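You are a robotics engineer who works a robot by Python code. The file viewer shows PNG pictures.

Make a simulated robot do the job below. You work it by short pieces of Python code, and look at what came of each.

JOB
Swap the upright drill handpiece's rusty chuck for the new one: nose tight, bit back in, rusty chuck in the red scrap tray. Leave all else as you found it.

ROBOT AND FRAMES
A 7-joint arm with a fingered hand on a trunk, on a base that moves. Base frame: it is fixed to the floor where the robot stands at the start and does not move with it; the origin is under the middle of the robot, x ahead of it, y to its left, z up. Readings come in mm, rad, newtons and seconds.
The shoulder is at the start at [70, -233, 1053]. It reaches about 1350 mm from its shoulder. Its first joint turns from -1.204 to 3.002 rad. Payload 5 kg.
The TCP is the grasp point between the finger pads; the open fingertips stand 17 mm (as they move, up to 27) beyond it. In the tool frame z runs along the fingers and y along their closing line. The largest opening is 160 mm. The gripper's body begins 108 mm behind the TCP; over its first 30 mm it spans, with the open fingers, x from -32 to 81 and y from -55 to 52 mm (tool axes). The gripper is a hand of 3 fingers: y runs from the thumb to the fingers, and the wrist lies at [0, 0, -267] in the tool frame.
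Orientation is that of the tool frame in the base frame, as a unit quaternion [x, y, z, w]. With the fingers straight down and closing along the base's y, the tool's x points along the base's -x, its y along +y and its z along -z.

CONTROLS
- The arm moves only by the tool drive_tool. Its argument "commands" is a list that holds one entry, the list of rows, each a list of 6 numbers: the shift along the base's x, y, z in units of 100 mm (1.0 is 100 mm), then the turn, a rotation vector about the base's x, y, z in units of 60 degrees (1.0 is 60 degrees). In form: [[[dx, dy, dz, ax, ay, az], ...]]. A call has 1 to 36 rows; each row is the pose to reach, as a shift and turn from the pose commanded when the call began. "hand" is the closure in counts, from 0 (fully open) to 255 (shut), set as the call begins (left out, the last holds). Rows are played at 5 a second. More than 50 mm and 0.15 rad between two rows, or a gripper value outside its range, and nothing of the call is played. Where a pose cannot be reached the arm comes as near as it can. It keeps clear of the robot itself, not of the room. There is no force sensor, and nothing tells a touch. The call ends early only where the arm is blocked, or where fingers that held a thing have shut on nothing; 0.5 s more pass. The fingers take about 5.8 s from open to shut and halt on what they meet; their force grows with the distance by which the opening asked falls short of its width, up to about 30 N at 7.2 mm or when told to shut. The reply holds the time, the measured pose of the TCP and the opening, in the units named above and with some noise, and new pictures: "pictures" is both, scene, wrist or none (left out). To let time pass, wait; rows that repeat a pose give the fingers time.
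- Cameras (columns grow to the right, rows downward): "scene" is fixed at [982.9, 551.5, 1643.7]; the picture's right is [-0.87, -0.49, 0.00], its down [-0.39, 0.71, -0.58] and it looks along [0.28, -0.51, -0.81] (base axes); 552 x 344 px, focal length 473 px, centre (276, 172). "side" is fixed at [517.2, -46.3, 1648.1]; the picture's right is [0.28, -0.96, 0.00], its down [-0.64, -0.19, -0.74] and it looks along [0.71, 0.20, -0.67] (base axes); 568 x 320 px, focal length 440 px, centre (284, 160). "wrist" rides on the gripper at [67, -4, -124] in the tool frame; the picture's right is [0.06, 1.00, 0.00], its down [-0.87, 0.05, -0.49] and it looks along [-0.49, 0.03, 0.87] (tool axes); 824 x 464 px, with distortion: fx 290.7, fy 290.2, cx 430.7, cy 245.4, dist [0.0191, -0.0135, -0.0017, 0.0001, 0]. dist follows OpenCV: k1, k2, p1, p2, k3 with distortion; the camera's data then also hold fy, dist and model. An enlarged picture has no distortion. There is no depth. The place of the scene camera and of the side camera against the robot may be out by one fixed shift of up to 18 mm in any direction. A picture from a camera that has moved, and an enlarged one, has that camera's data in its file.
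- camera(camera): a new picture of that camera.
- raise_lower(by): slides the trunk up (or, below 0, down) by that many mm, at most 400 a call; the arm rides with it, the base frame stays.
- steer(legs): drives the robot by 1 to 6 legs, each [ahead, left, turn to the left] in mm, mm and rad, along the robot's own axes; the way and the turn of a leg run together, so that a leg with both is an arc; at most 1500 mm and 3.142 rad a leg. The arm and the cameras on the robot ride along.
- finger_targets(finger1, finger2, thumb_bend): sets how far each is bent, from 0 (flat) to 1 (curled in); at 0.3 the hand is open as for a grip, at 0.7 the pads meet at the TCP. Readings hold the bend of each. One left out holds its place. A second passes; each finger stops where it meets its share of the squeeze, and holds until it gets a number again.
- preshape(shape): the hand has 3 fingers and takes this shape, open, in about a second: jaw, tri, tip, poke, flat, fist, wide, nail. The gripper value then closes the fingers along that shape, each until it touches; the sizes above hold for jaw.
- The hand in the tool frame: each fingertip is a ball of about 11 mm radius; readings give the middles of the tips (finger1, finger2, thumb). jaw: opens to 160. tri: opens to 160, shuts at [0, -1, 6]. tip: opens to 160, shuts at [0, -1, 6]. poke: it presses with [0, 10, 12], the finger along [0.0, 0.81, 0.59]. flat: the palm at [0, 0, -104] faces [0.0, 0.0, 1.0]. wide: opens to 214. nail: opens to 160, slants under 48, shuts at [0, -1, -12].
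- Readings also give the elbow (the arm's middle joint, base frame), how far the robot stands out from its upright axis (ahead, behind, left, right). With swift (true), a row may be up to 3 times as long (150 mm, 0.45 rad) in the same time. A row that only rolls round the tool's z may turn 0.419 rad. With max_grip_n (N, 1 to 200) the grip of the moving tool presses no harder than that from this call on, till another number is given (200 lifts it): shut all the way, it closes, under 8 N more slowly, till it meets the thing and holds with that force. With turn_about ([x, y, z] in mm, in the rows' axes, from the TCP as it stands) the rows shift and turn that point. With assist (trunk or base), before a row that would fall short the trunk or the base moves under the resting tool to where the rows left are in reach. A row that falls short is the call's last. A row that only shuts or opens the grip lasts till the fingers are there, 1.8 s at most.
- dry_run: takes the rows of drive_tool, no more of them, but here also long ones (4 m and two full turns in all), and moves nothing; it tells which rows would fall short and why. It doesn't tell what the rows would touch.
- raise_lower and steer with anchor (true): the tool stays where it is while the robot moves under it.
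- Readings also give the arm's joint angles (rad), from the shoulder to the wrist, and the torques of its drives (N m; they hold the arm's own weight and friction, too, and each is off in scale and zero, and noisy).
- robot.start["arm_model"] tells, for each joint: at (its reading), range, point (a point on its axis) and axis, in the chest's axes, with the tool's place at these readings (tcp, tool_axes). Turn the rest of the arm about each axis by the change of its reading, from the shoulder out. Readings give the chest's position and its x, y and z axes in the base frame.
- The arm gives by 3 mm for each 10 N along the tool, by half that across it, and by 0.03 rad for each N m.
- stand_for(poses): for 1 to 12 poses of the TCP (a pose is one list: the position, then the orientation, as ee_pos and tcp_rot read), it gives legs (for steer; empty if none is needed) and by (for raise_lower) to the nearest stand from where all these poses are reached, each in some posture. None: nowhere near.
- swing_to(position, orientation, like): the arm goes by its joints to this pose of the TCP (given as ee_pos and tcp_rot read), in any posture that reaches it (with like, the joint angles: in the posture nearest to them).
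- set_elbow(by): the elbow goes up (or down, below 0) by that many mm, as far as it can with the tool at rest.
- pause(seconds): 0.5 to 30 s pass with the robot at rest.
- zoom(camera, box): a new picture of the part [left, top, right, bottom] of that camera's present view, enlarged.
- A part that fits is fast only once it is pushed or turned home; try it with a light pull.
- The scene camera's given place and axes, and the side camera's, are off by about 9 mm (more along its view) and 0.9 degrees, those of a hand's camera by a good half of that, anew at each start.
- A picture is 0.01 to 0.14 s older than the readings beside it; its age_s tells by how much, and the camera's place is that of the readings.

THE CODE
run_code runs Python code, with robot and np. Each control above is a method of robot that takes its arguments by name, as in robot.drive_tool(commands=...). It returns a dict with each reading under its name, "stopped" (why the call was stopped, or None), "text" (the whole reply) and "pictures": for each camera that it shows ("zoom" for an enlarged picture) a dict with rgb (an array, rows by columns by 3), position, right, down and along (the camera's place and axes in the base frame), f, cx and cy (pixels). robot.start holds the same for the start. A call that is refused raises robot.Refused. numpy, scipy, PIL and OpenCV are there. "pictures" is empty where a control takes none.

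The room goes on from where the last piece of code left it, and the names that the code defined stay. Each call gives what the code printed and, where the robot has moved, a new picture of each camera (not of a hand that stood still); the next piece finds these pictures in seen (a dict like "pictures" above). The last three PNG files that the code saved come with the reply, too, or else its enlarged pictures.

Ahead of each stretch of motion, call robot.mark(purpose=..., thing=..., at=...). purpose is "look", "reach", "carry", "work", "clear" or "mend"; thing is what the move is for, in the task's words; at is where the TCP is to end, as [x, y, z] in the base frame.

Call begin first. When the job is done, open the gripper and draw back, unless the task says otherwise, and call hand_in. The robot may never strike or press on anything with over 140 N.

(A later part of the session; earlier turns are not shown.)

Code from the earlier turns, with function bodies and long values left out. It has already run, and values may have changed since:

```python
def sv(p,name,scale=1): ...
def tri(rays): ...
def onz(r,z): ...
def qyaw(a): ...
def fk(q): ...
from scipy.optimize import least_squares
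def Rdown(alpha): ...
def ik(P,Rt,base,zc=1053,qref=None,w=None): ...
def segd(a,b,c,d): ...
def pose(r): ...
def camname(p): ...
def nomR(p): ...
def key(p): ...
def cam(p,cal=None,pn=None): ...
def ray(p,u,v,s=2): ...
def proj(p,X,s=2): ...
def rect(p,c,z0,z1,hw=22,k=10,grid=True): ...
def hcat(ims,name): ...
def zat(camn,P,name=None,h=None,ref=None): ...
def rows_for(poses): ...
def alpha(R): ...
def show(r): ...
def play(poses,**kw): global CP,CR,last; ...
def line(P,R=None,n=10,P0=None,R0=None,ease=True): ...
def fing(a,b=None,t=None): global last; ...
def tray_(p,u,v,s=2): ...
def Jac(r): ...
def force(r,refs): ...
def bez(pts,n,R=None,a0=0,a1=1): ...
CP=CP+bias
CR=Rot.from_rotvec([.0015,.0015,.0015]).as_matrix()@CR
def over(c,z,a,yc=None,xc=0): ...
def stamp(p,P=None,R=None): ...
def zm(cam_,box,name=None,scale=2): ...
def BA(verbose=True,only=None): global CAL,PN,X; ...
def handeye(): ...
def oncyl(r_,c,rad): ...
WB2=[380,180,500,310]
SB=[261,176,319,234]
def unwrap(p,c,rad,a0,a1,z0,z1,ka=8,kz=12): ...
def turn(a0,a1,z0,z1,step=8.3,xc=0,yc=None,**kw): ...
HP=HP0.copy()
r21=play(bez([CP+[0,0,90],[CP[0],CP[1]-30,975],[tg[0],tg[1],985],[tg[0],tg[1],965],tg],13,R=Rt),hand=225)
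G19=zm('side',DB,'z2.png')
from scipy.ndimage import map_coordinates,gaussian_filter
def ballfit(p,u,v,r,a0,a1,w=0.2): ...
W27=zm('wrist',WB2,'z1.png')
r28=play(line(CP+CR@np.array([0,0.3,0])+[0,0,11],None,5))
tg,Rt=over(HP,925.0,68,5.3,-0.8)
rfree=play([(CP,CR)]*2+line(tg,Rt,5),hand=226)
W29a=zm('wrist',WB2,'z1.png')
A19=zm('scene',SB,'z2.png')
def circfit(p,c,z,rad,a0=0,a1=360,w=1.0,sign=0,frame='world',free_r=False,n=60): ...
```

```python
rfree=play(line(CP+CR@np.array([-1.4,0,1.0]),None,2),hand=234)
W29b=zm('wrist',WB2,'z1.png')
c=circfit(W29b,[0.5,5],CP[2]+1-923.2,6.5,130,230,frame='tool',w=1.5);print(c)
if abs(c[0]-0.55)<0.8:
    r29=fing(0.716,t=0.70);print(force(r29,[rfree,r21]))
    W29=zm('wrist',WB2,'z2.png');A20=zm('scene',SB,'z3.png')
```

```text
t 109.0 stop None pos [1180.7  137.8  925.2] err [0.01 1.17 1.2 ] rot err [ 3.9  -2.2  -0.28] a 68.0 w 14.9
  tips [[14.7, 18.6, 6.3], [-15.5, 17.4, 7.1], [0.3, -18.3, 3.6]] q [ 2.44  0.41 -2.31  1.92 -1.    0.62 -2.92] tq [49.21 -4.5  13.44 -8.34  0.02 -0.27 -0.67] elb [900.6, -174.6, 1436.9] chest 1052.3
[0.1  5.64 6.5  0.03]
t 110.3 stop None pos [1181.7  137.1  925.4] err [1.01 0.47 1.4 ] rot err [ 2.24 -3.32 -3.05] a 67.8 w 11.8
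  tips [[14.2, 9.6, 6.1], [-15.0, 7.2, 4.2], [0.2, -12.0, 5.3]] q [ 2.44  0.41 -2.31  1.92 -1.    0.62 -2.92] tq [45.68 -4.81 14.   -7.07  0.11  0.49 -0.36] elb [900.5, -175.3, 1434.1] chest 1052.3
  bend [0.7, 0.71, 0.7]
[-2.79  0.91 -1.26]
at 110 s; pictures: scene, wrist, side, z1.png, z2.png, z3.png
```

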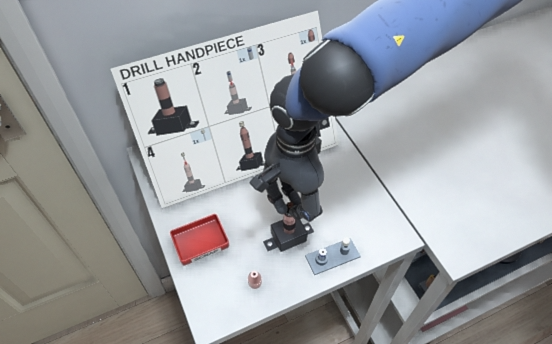

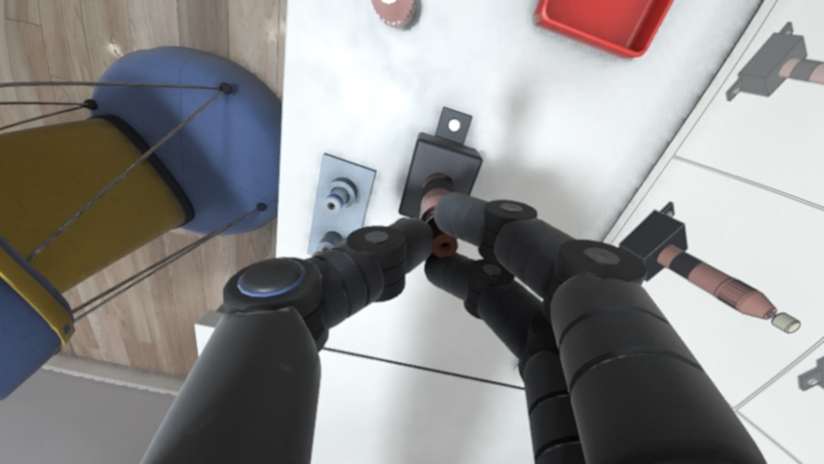

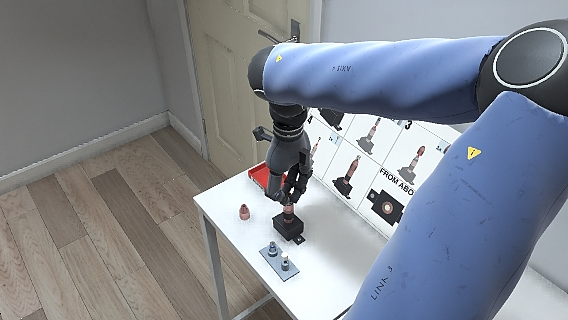

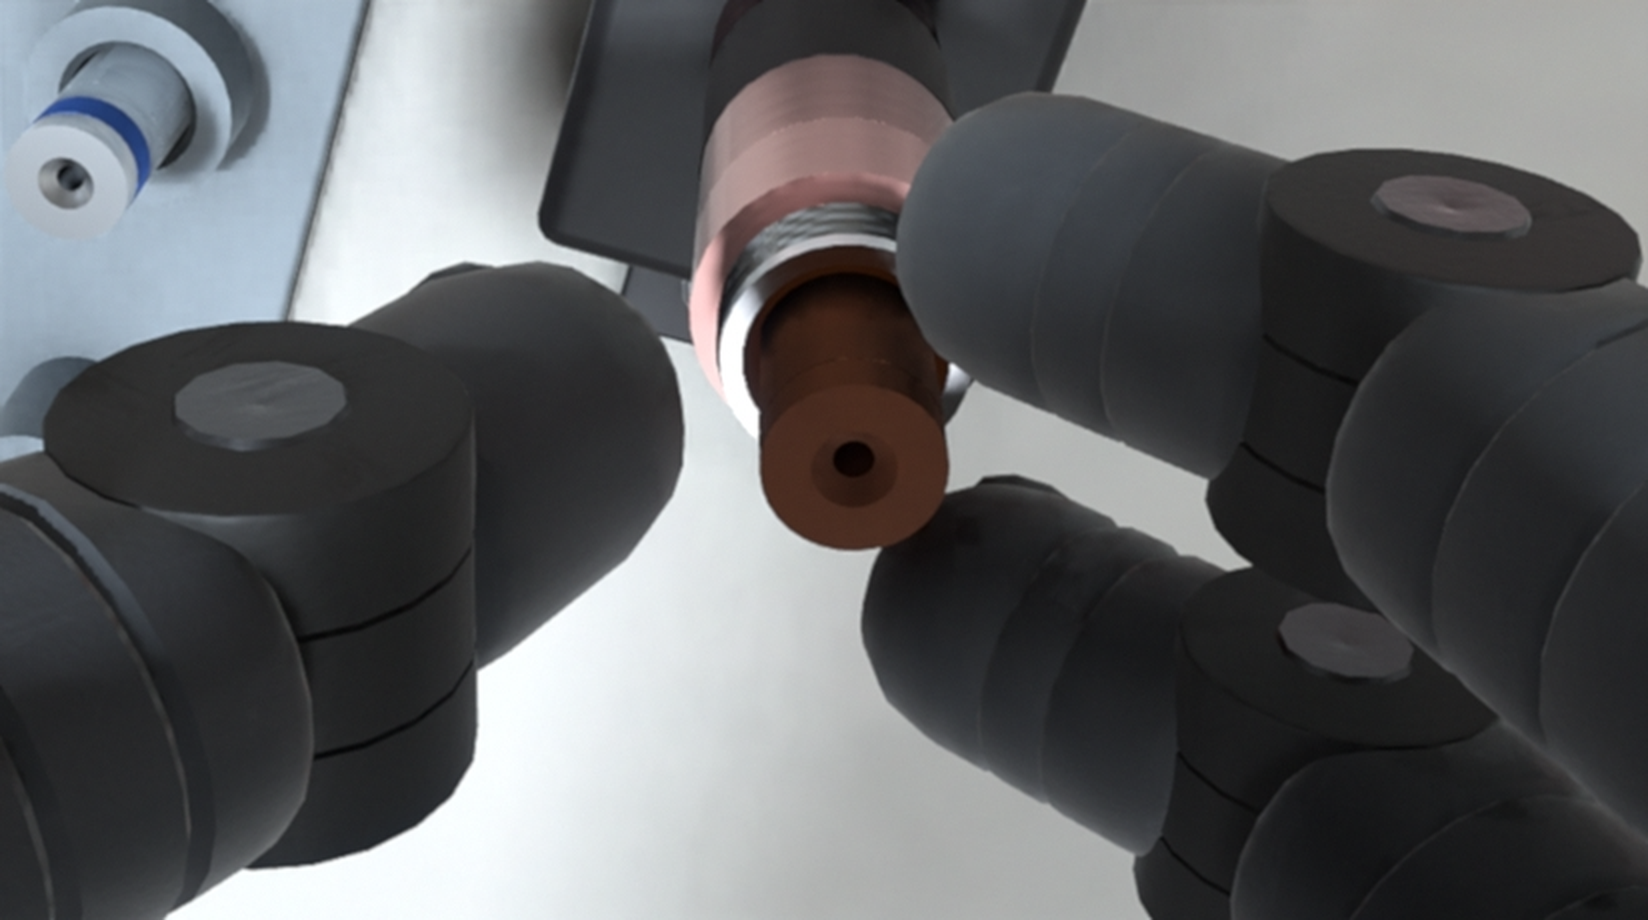

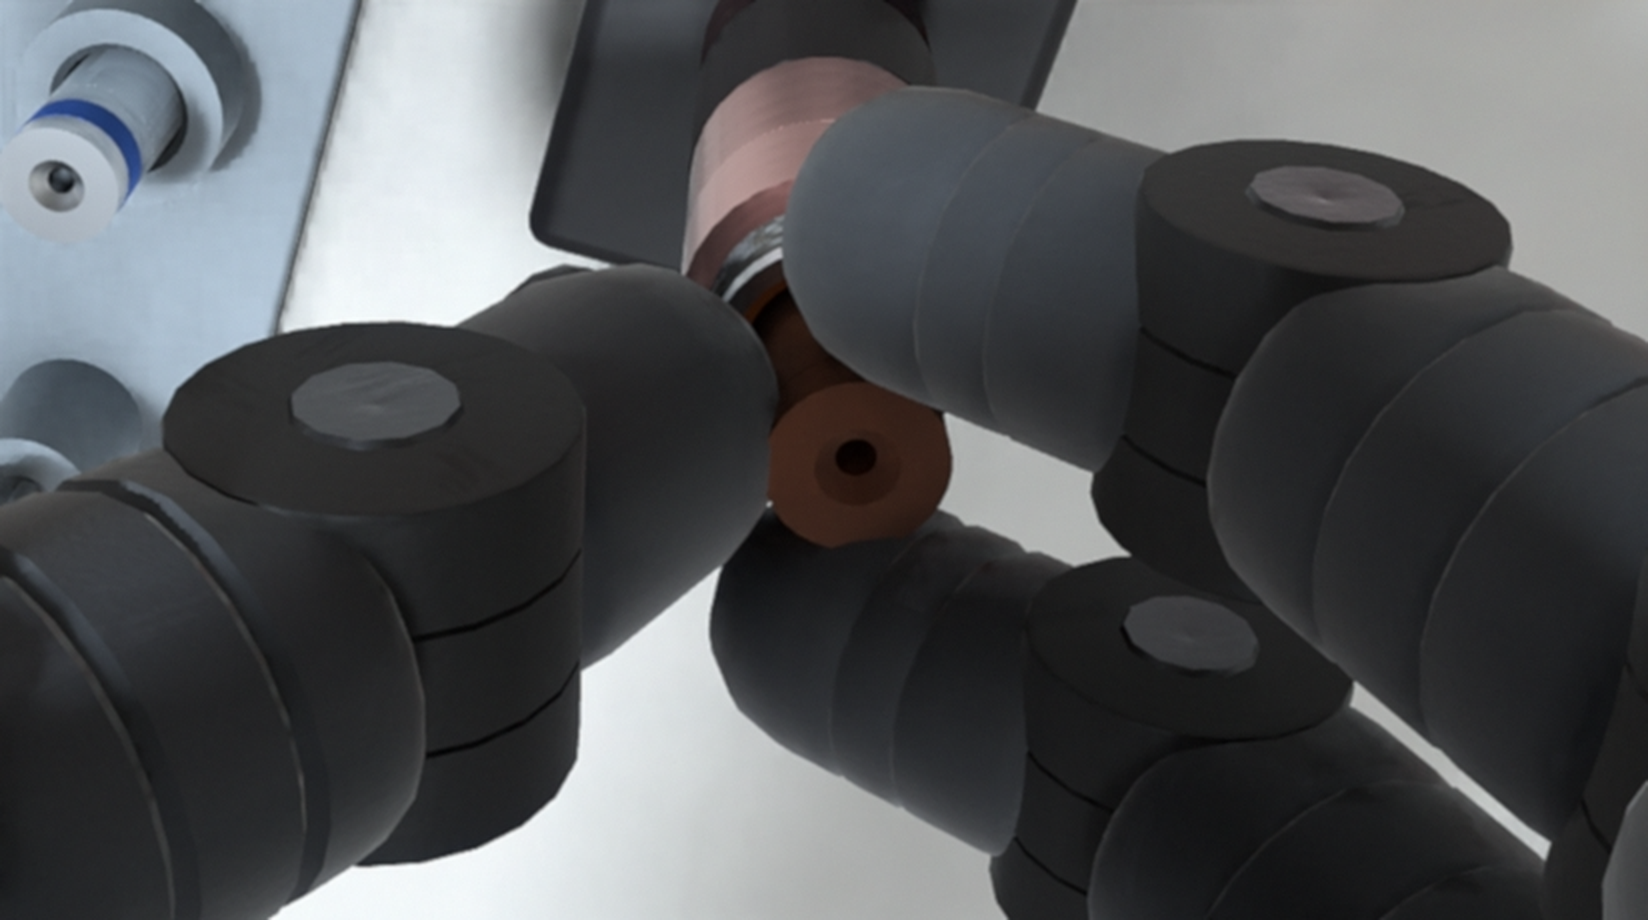

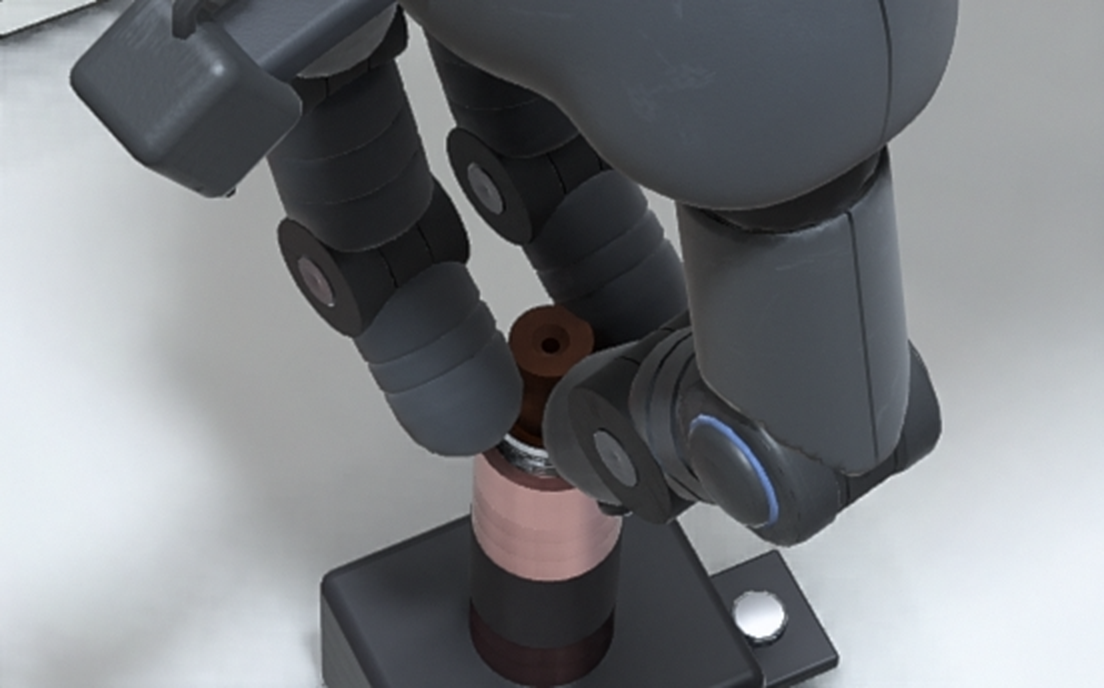

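```python
robot.mark(purpose='work',thing='rusty chuck',at=(CP+[0,0,34]).tolist())
r30=play(line(CP+[0,0,4],None,3),max_grip_n=200);print(force(r30,[rfree,r21]))
W30=zm('wrist',WB2,'z2.png');A21=zm('scene',SB,'z3.png')
```

```text
t 111.5 stop None pos [1179.9  136.7  929.5] err [-0.79  0.07  1.5 ] rot err [ 2.24 -3.32 -3.05] a 67.8 w 7.9
  tips [[15.2, 4.0, 4.3], [-14.7, 10.6, 5.2], [-0.2, -13.6, 5.9]] q [ 2.44  0.4  -2.31  1.92 -1.    0.62 -2.92] tq [48.6  -4.68 14.9  -9.45 -0.12  0.02 -0.53] elb [896.5, -175.6, 1438.3] chest 1052.3
[-1.13 -0.07  3.47]
at 111 s; pictures: scene, wrist, side, z2.png, z3.png
```

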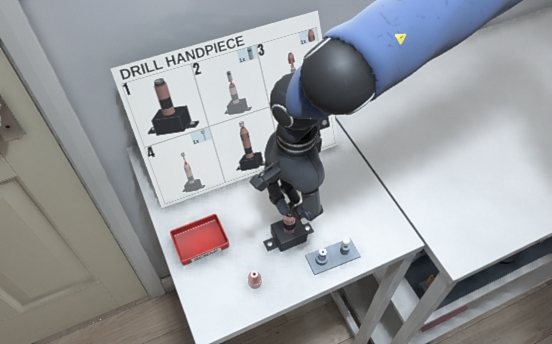

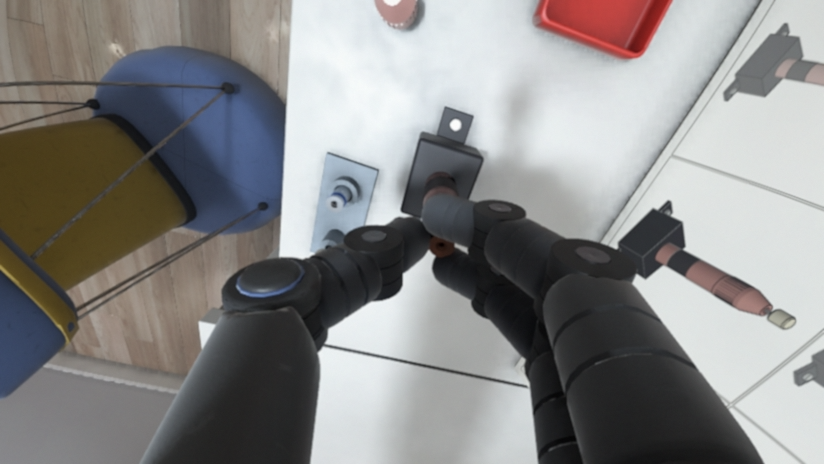

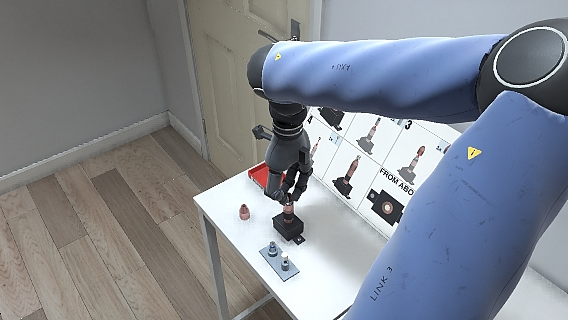

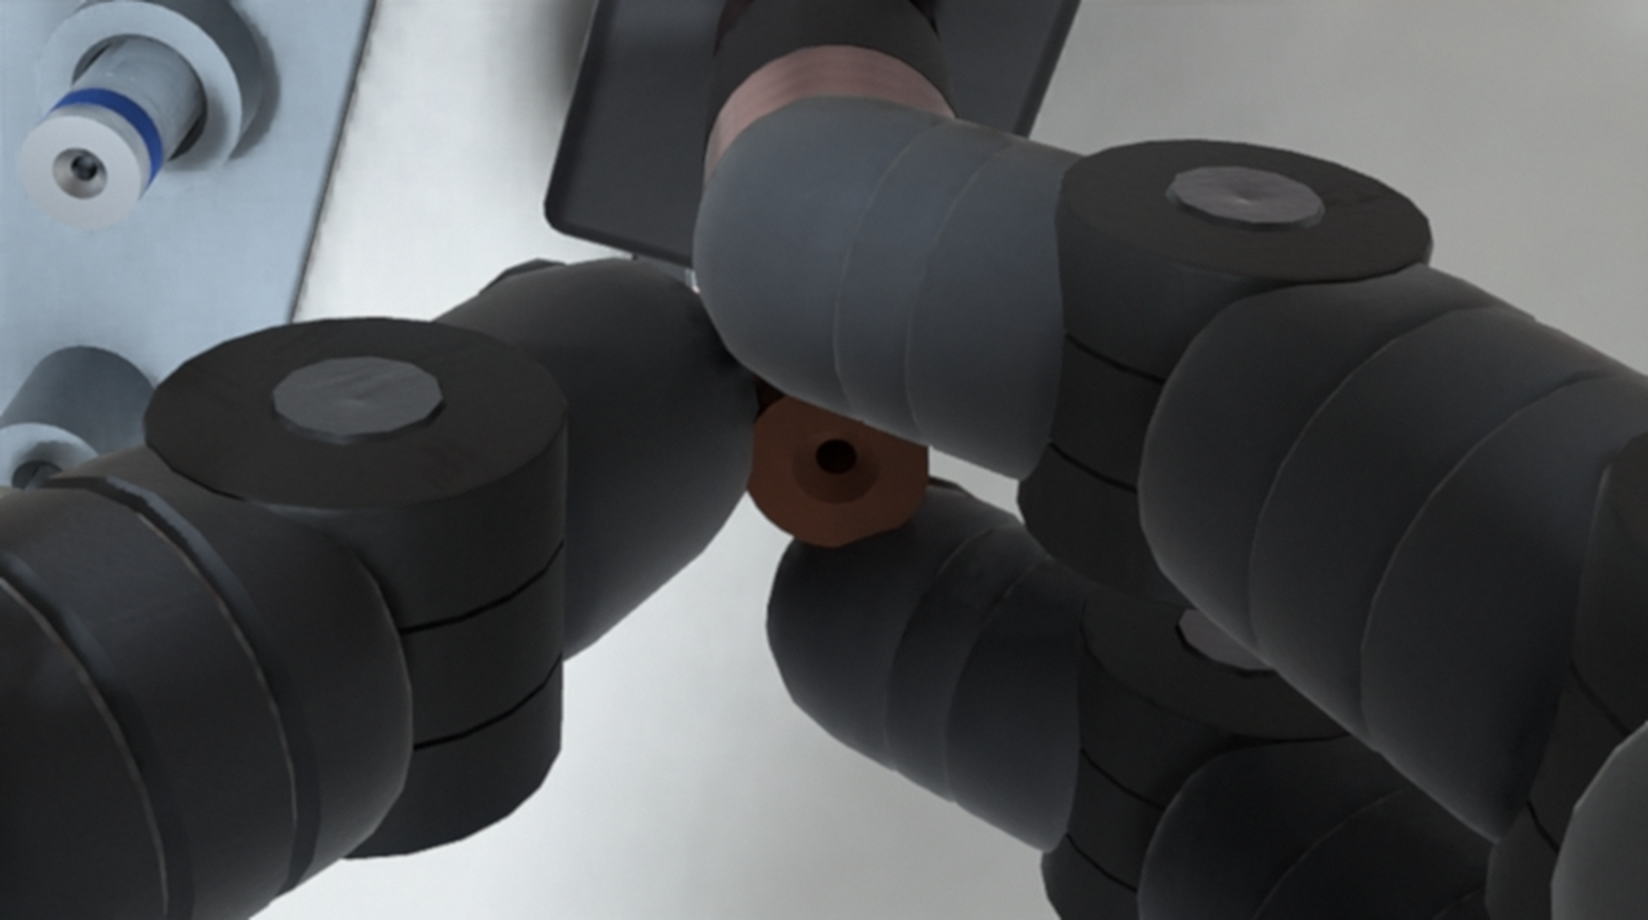

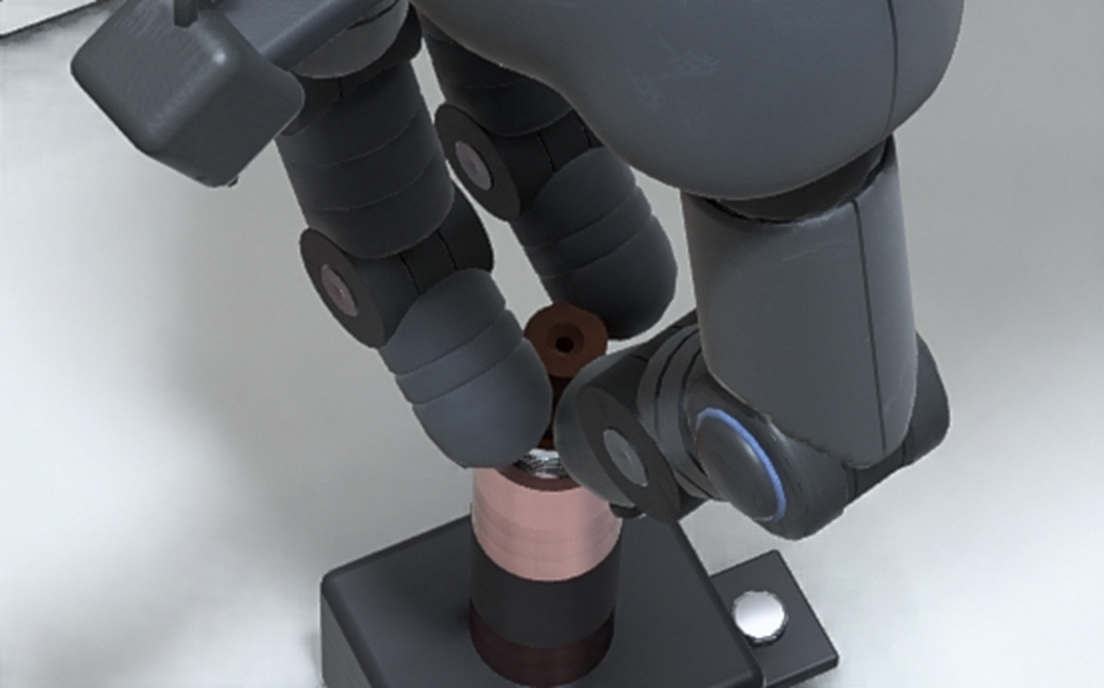

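```python
r31=fing(0.716,t=0.70);print(force(r31,[rfree,r21]))
W31=zm('wrist',WB2,'z2.png');A22=zm('scene',SB,'z3.png')
```

```text
t 112.4 stop None pos [1179.9  136.6  929.5] err [-0.79 -0.03  1.5 ] rot err [ 2.24 -3.32 -3.05] a 67.8 w 10.5
  tips [[14.6, 9.4, 6.2], [-15.1, 11.8, 6.1], [0.6, -10.5, 4.9]] q [ 2.44  0.4  -2.31  1.92 -1.    0.62 -2.92] tq [ 47.96  -5.21  14.6  -10.03   0.05  -0.31  -0.52] elb [896.5, -175.6, 1438.3] chest 1052.3
  bend [0.7, 0.7, 0.7]
[0.26 0.26 2.6 ]
at 112 s; pictures: scene, wrist, side, z2.png, z3.png
```

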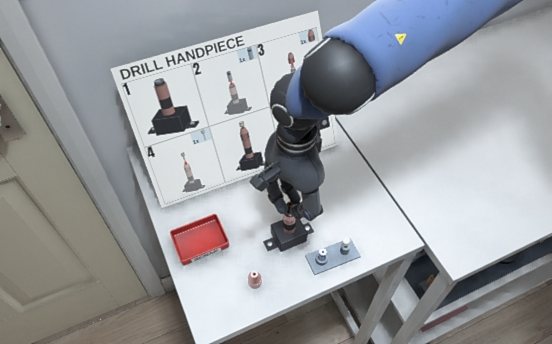

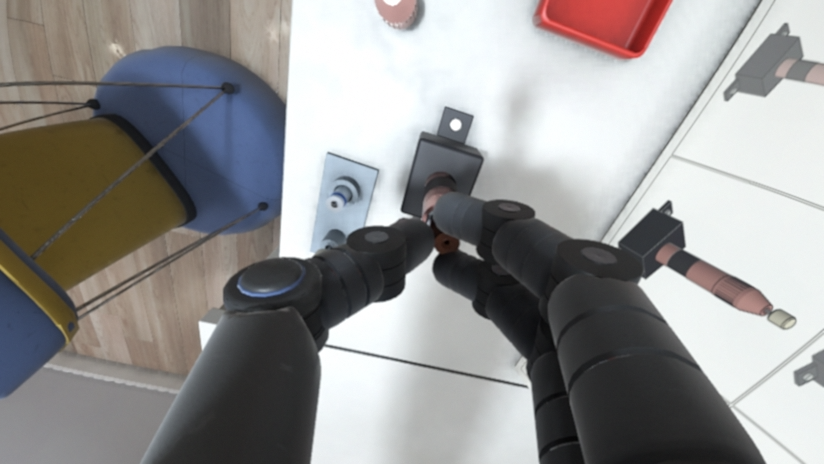

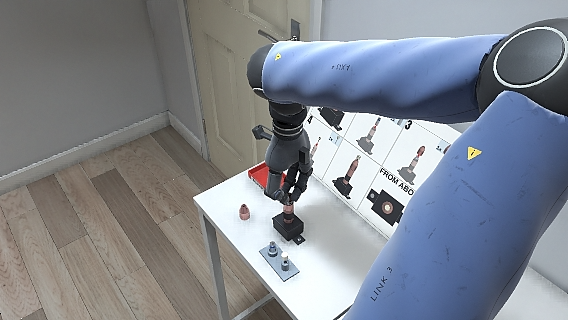

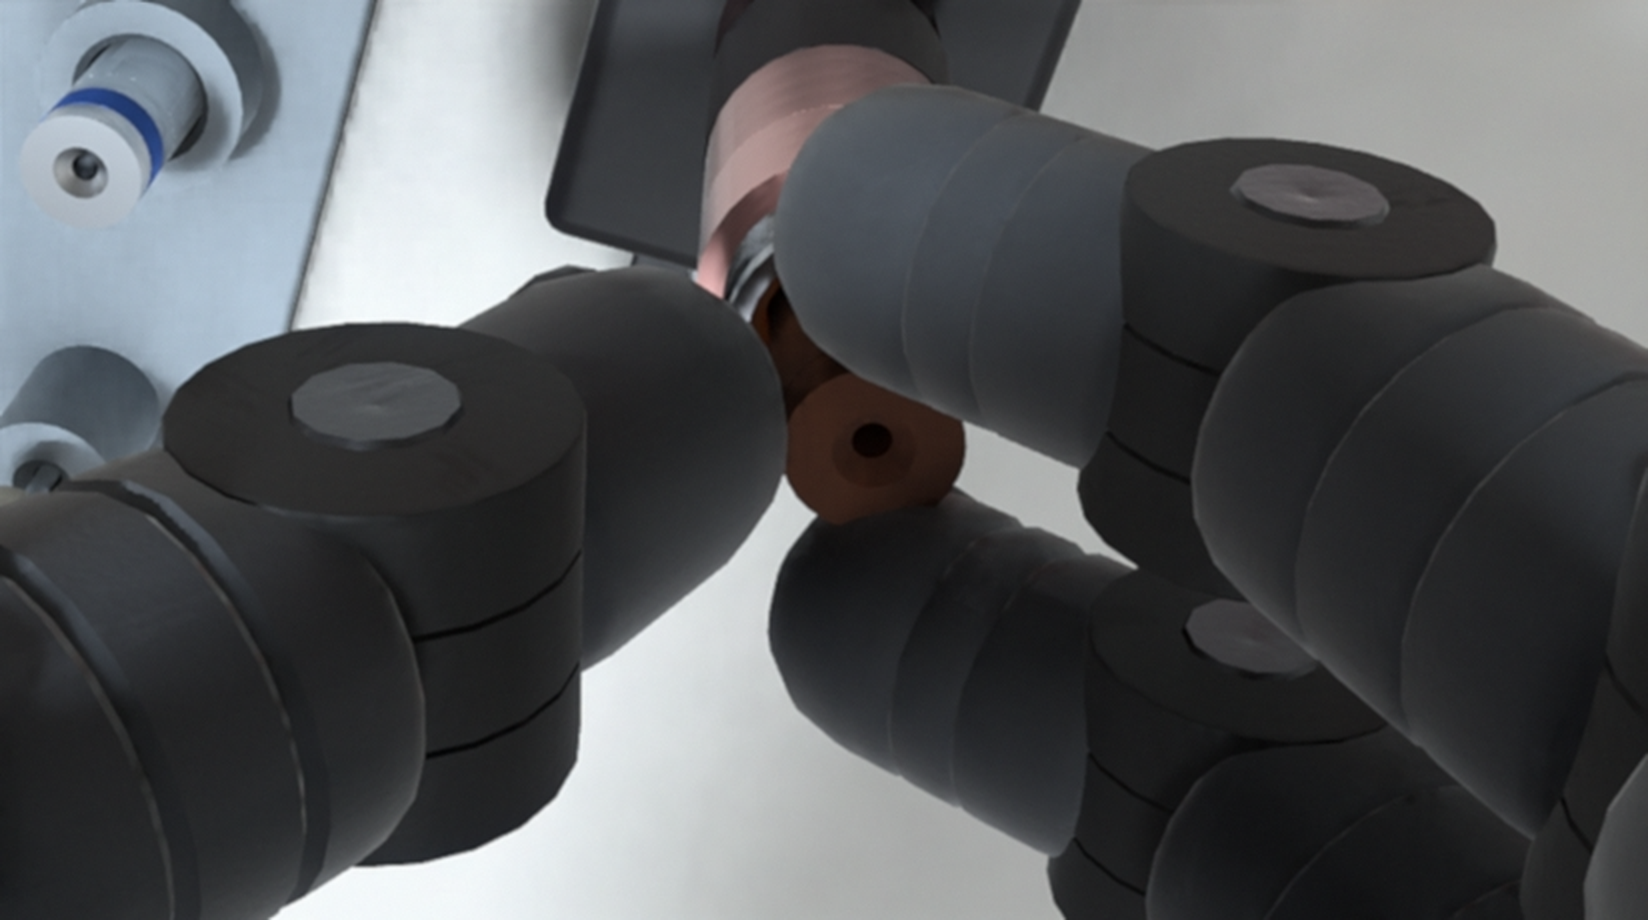

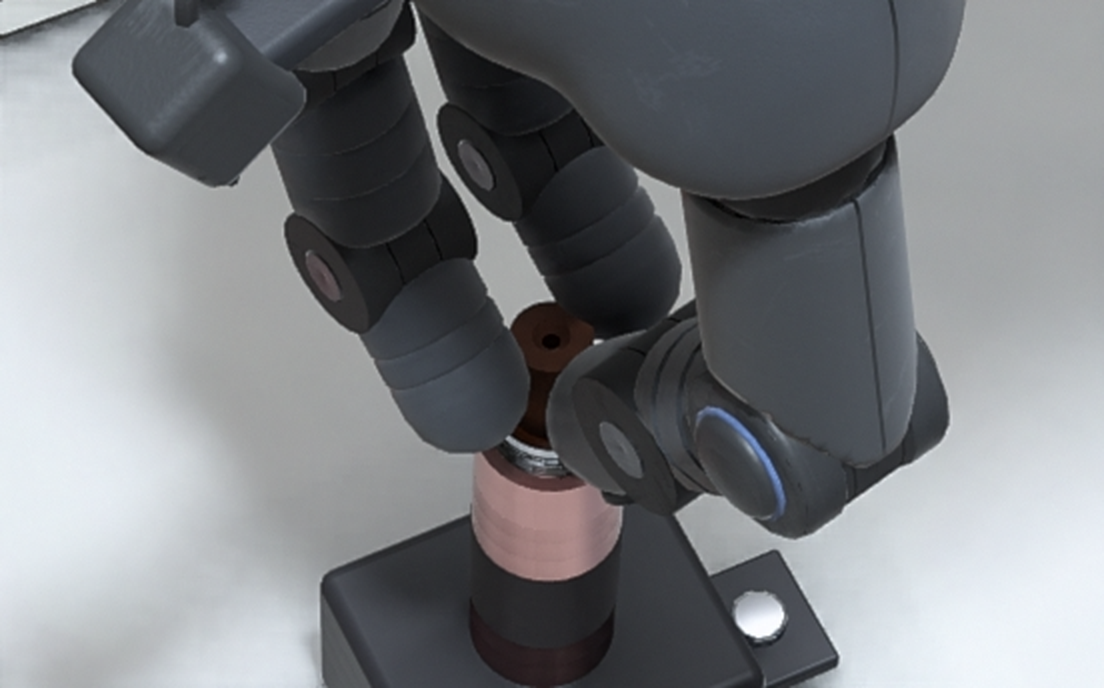

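```python
robot.mark(purpose='mend',thing='rusty chuck',at=[1182,129,921.5])
Pb=W29b['tool'][0]
P1=np.r_[(Pb+CR@np.array([0.25-6.8,5.6-1.2,0]))[:2],921.5];print(P1)
rfree=play([(CP,CR)]+bez([P1+[0,0,7],P1],6),hand=226)
W32=zm('wrist',WB2,'z1.png');A23=zm('scene',SB,'z2.png')
print(circfit(W32,[6.8,1.2],CP[2]+1-923.2,6.5,100,260,frame='tool',w=2),circfit(W32,[6.8,1.2],CP[2]+1-899.6,12,-90,30,frame='tool'))
```

```text
[1182.32  128.91  921.5 ]
t 114.8 stop None pos [1182.7  128.7  922.2] err [ 0.38 -0.21  0.7 ] rot err [ 2.24 -3.32 -3.05] a 67.8 w 19.0
  tips [[15.5, 19.1, 5.4], [-15.6, 19.9, 6.5], [-0.6, -21.3, 5.4]] q [ 2.43  0.41 -2.31  1.92 -1.    0.61 -2.93] tq [46.8  -5.16 13.28 -9.42 -0.05 -0.06 -0.53] elb [898.1, -181.3, 1433.3] chest 1052.3
[7.63 0.98 6.5  0.02] [ 7.65  1.08 12.    0.03]
at 115 s; pictures: scene, wrist, side, z1.png, z2.png
```

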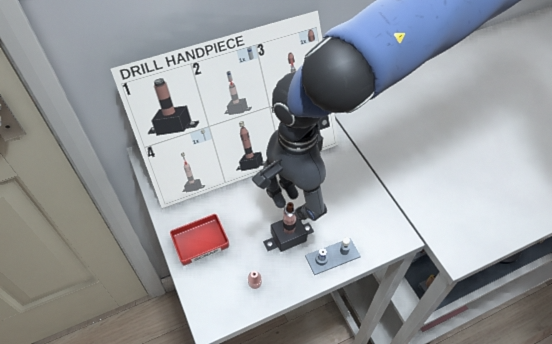

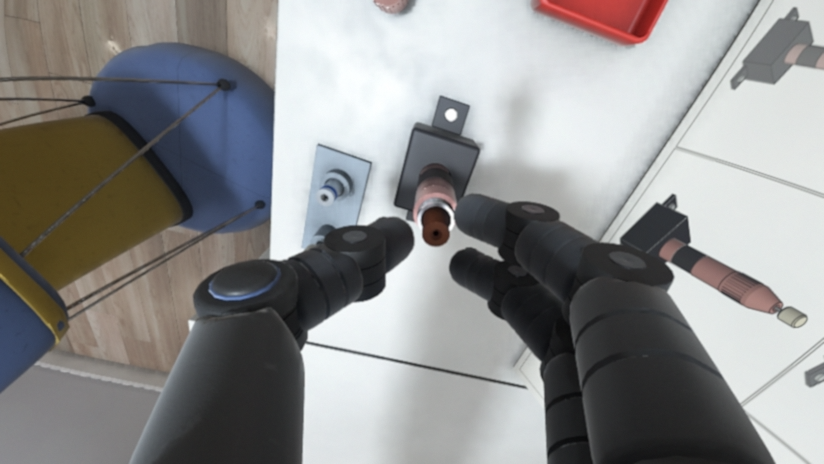

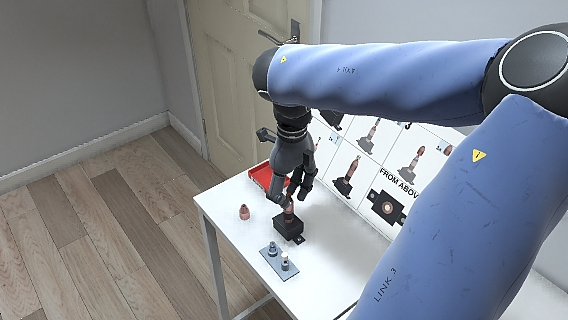

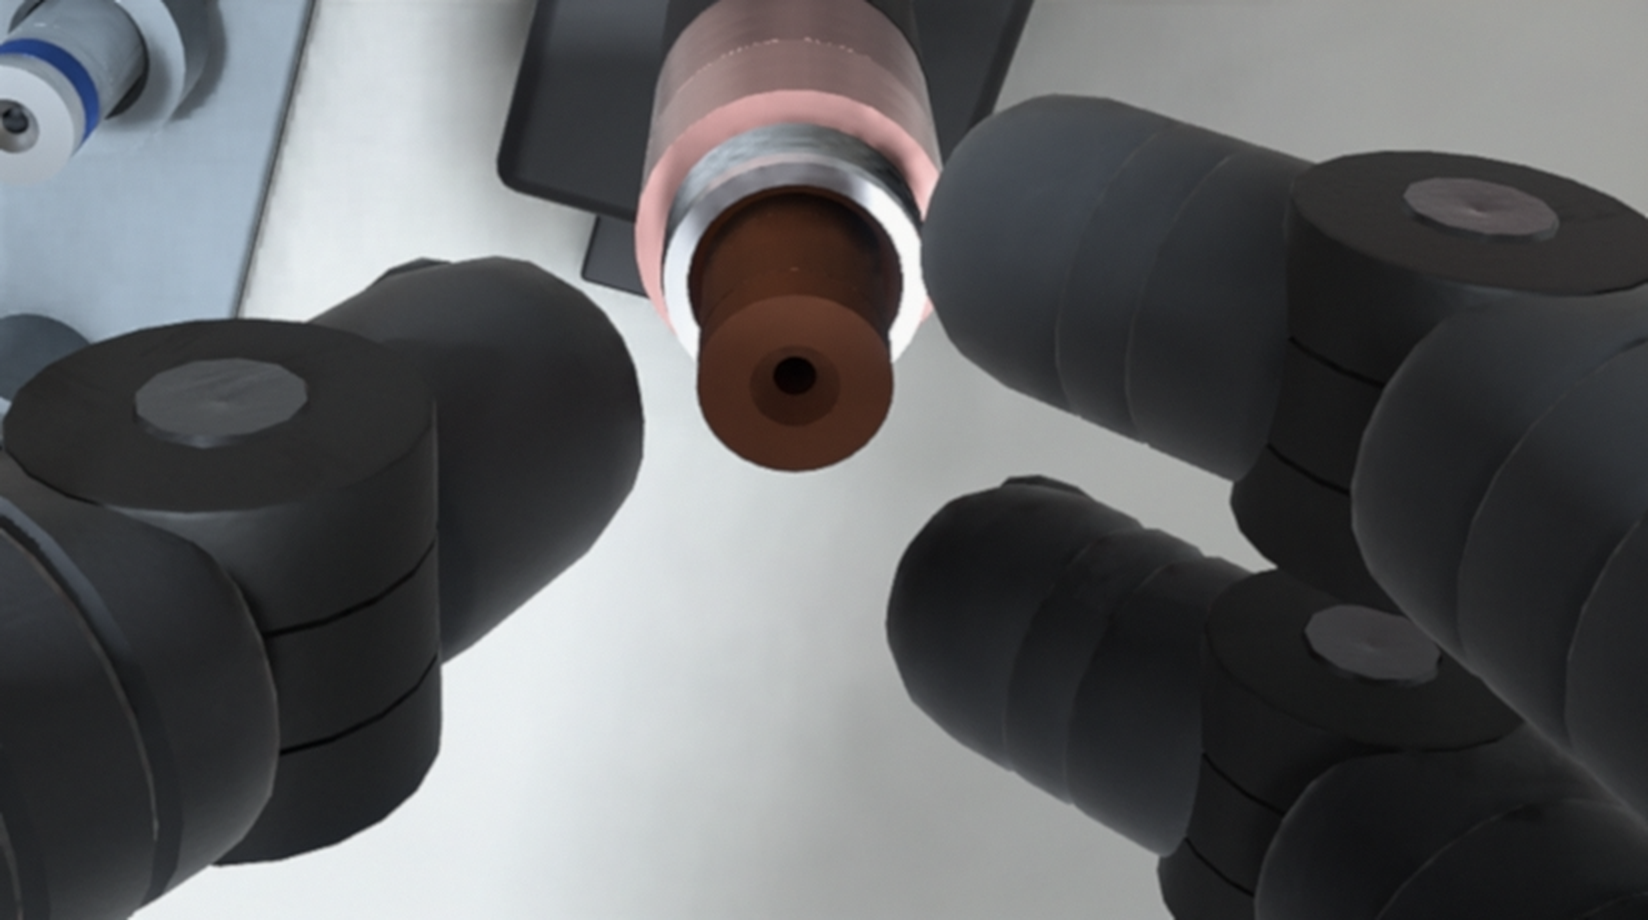

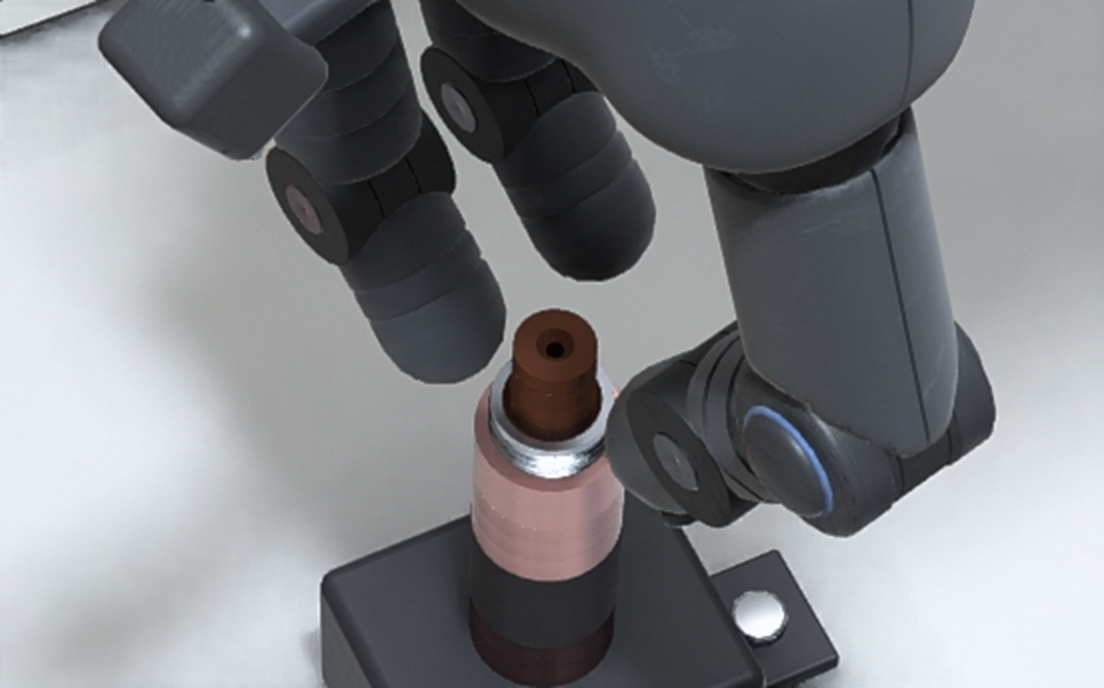

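```python
r33=play([(CP+CR@np.array([0.8,0,0]),CR)]*7,hand=255,max_grip_n=10);print(force(r33,[rfree,r21]))
W33=zm('wrist',WB2,'z1.png');print(circfit(W33,[6.8,1.2],-0.7,6.5,100,260,frame='tool',w=1.5))
robot.mark(purpose='work',thing='rusty chuck',at=(CP+[0,0,34]).tolist())
r34=play(line(CP+[0,0,12],None,4));print(force(r34,[rfree,r21]))
W34=zm('wrist',WB2,'z2.png');A24=zm('scene',SB,'z3.png');print(circfit(W34,[6.8,1.2],-0.7,6.5,100,260,frame='tool',w=1.5))
```

```text
t 117.2 stop None pos [1182.2  129.9  921.5] err [-0.42  0.25  0.  ] rot err [ 2.24 -3.32 -3.05] a 67.8 w 2.9
  tips [[15.1, 14.2, 5.7], [-14.5, 4.1, 2.8], [-0.2, -11.4, 3.3]] q [ 2.43  0.41 -2.31  1.92 -1.    0.61 -2.93] tq [48.76 -4.58 13.98 -9.2  -0.22 -0.67 -0.55] elb [897.6, -184.0, 1435.2] chest 1052.3
[ 1.11 -0.68 -0.16]
[6.13 2.98 6.5  0.05]
t 118.3 stop None pos [1182.7  129.3  933.2] err [ 0.08 -0.35 -0.3 ] rot err [ 2.24 -3.32 -3.05] a 67.8 w 2.6
  tips [[15.1, 14.2, 5.7], [-14.5, 4.1, 2.8], [0.0, -11.4, 4.0]] q [ 2.44  0.41 -2.31  1.91 -1.01  0.63 -2.94] tq [47.57 -5.06 12.66 -9.81 -0.1  -0.21 -0.79] elb [896.5, -178.8, 1439.8] chest 1052.3
[ 0.17 -0.28  0.73]
[6.11 3.56 6.5  0.05]
at 118 s; pictures: scene, wrist, side, z1.png, z2.png, z3.png
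```

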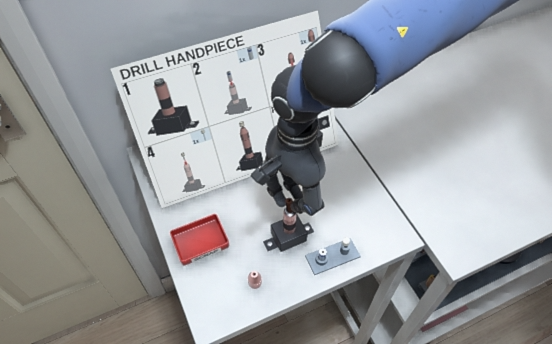

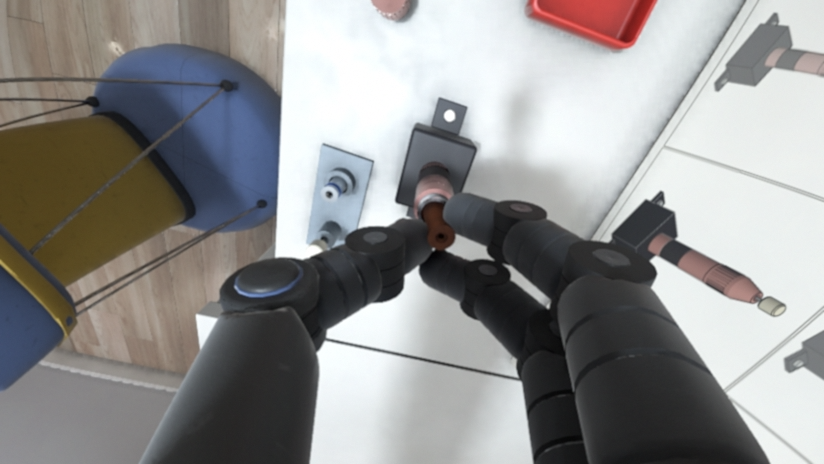

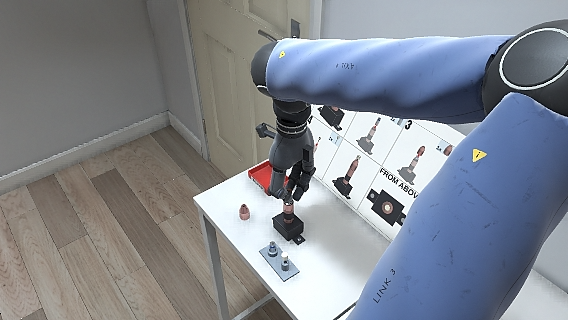

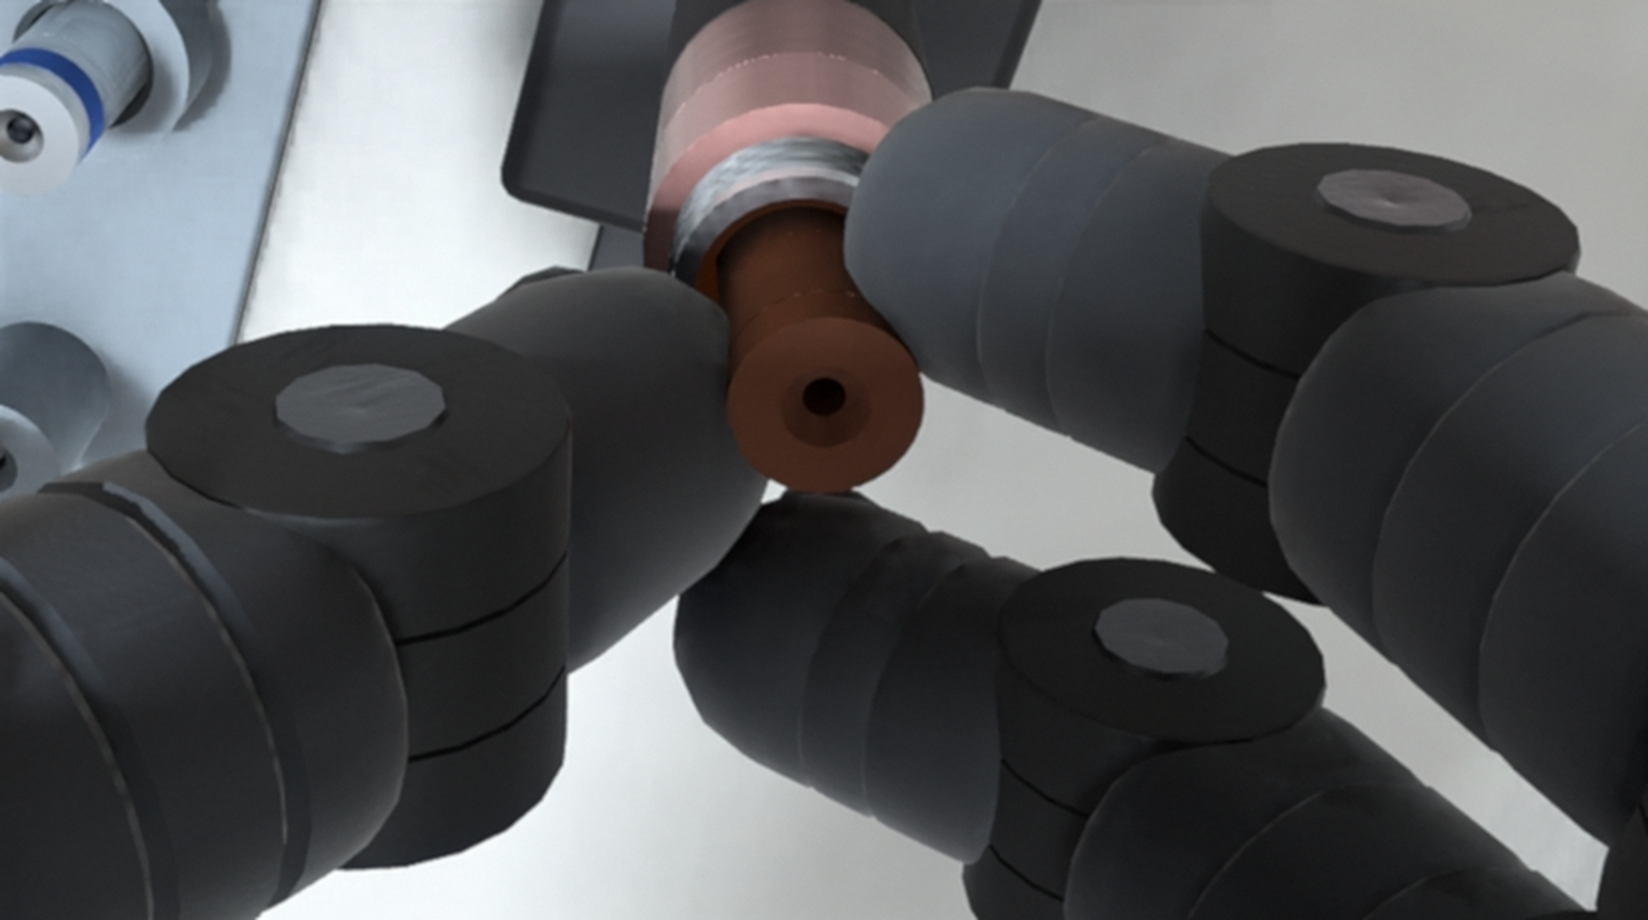

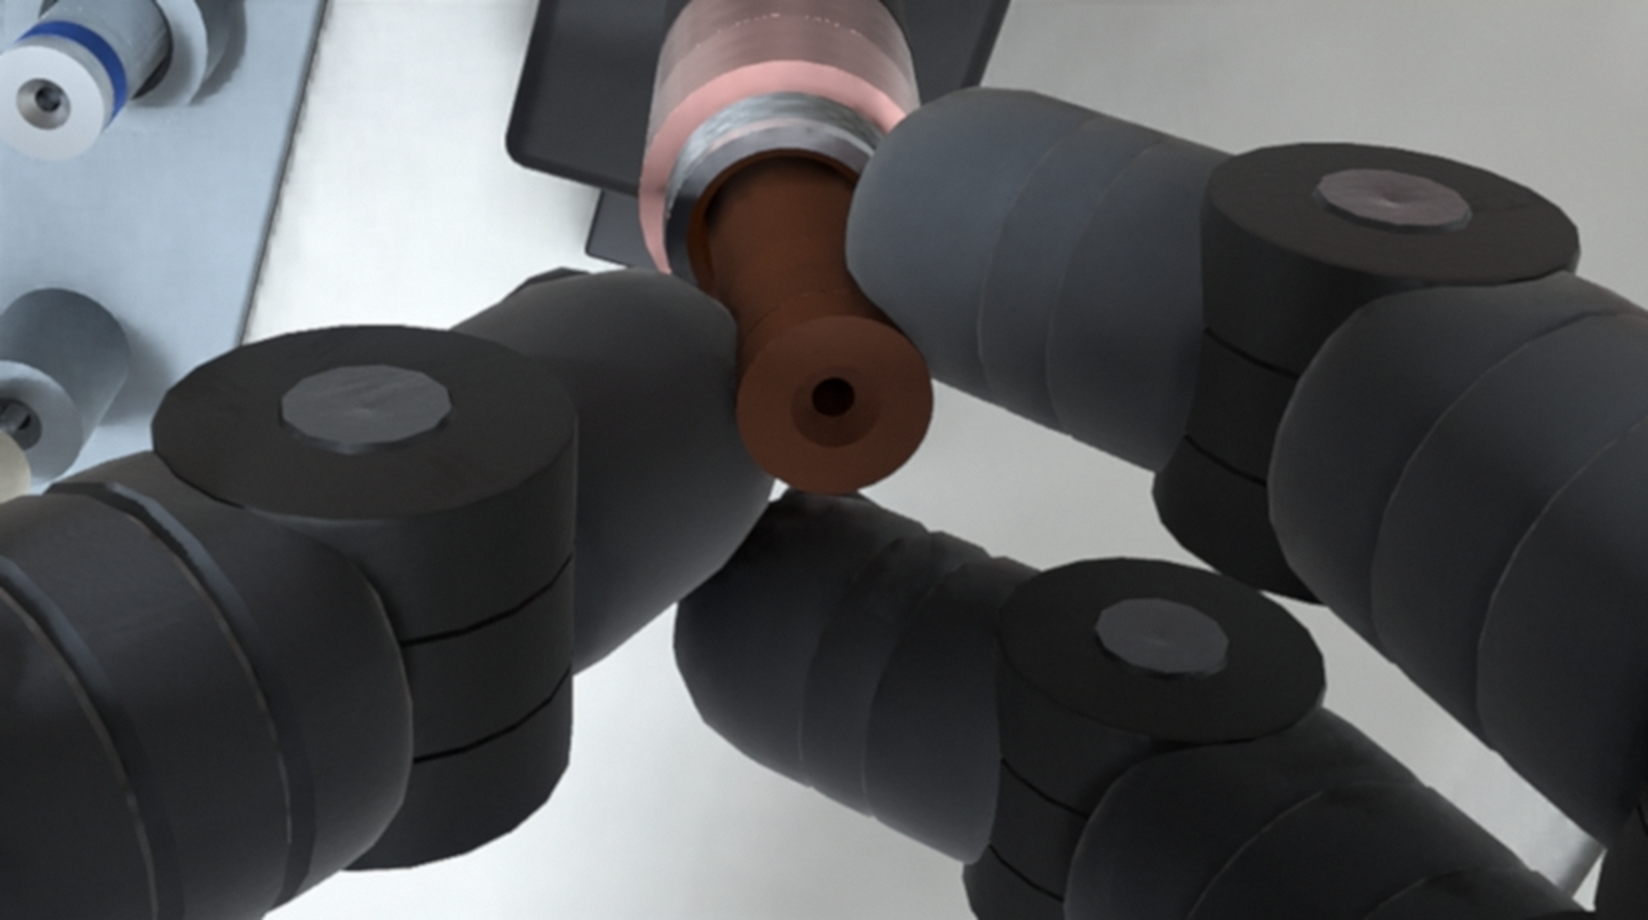

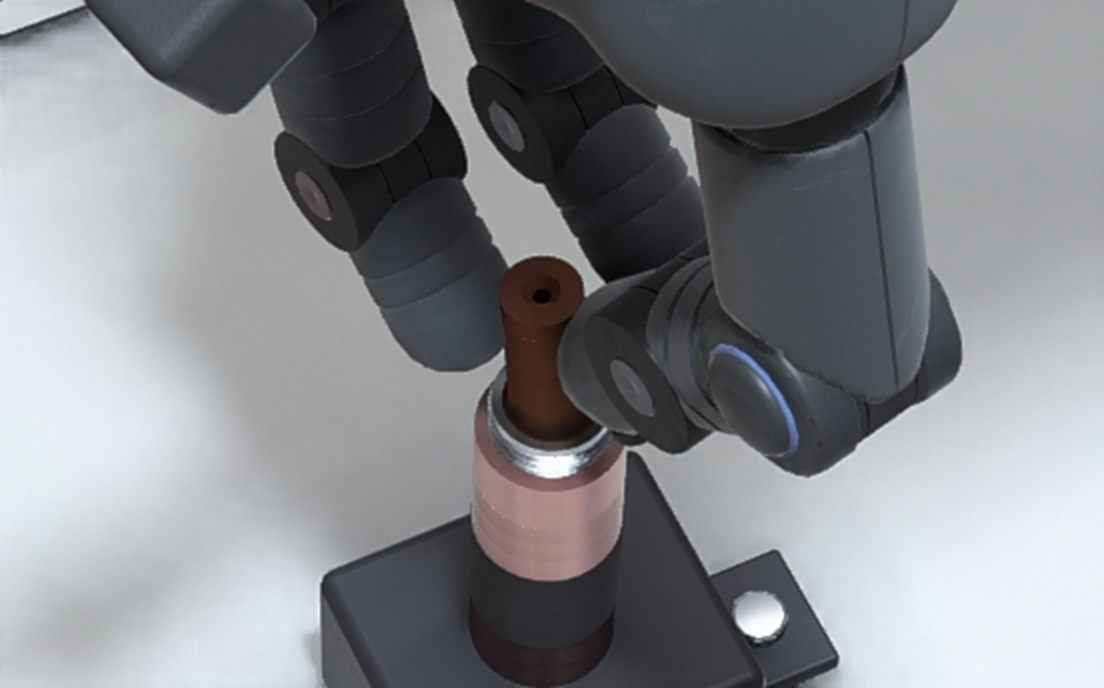

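```python
TR=np.array([1333.4,230.4])
tg,Rt=over(TR,838.5,62,-1,3)
robot.mark(purpose='carry',thing='rusty chuck',at=tg.tolist())
P1=CP+CR@np.array([0.4,-1.0,0])+[0,0,17]
ps=line(P1,None,3,ease=False)
_c=CP.copy();CP=P1
ps+=bez([P1+[8,6,30],[tg[0],tg[1],970],[tg[0],tg[1],880],tg],14,R=Rt);CP=_c
print(robot.dry_run(commands=[rows_for(ps)])['text'])
r35=play(ps)
W35=zm('wrist',WB2,'z2.png');A25=zm('scene',[165,200,235,272],'z3.png');G25=zat('side',np.r_[TR,815],'z1.png')
```

```text
every row is in reach
fingertips at the last pose, as now bent (base frame): [[1352.0, 234.0, 833.0], [1329.0, 212.0, 836.0], [1323.0, 233.0, 835.0]]
t 122.0 stop None pos [1333.8  228.3  838.5] err [0.93 1.02 0.  ] rot err [4.46 0.35 4.57] a 62.3 w 2.1
  tips [[15.1, 14.2, 5.7], [-14.5, 4.1, 2.8], [-1.0, -11.9, 4.4]] q [ 2.18  0.17 -2.33  1.49 -0.98  0.64 -2.94] tq [60.2   2.13 13.54 -9.78  0.11 -0.16 -0.75] elb [1012.1, -46.5, 1351.1] chest 1052.6
at 122 s; pictures: scene, wrist, side, z2.png, z3.png, z1.png
```

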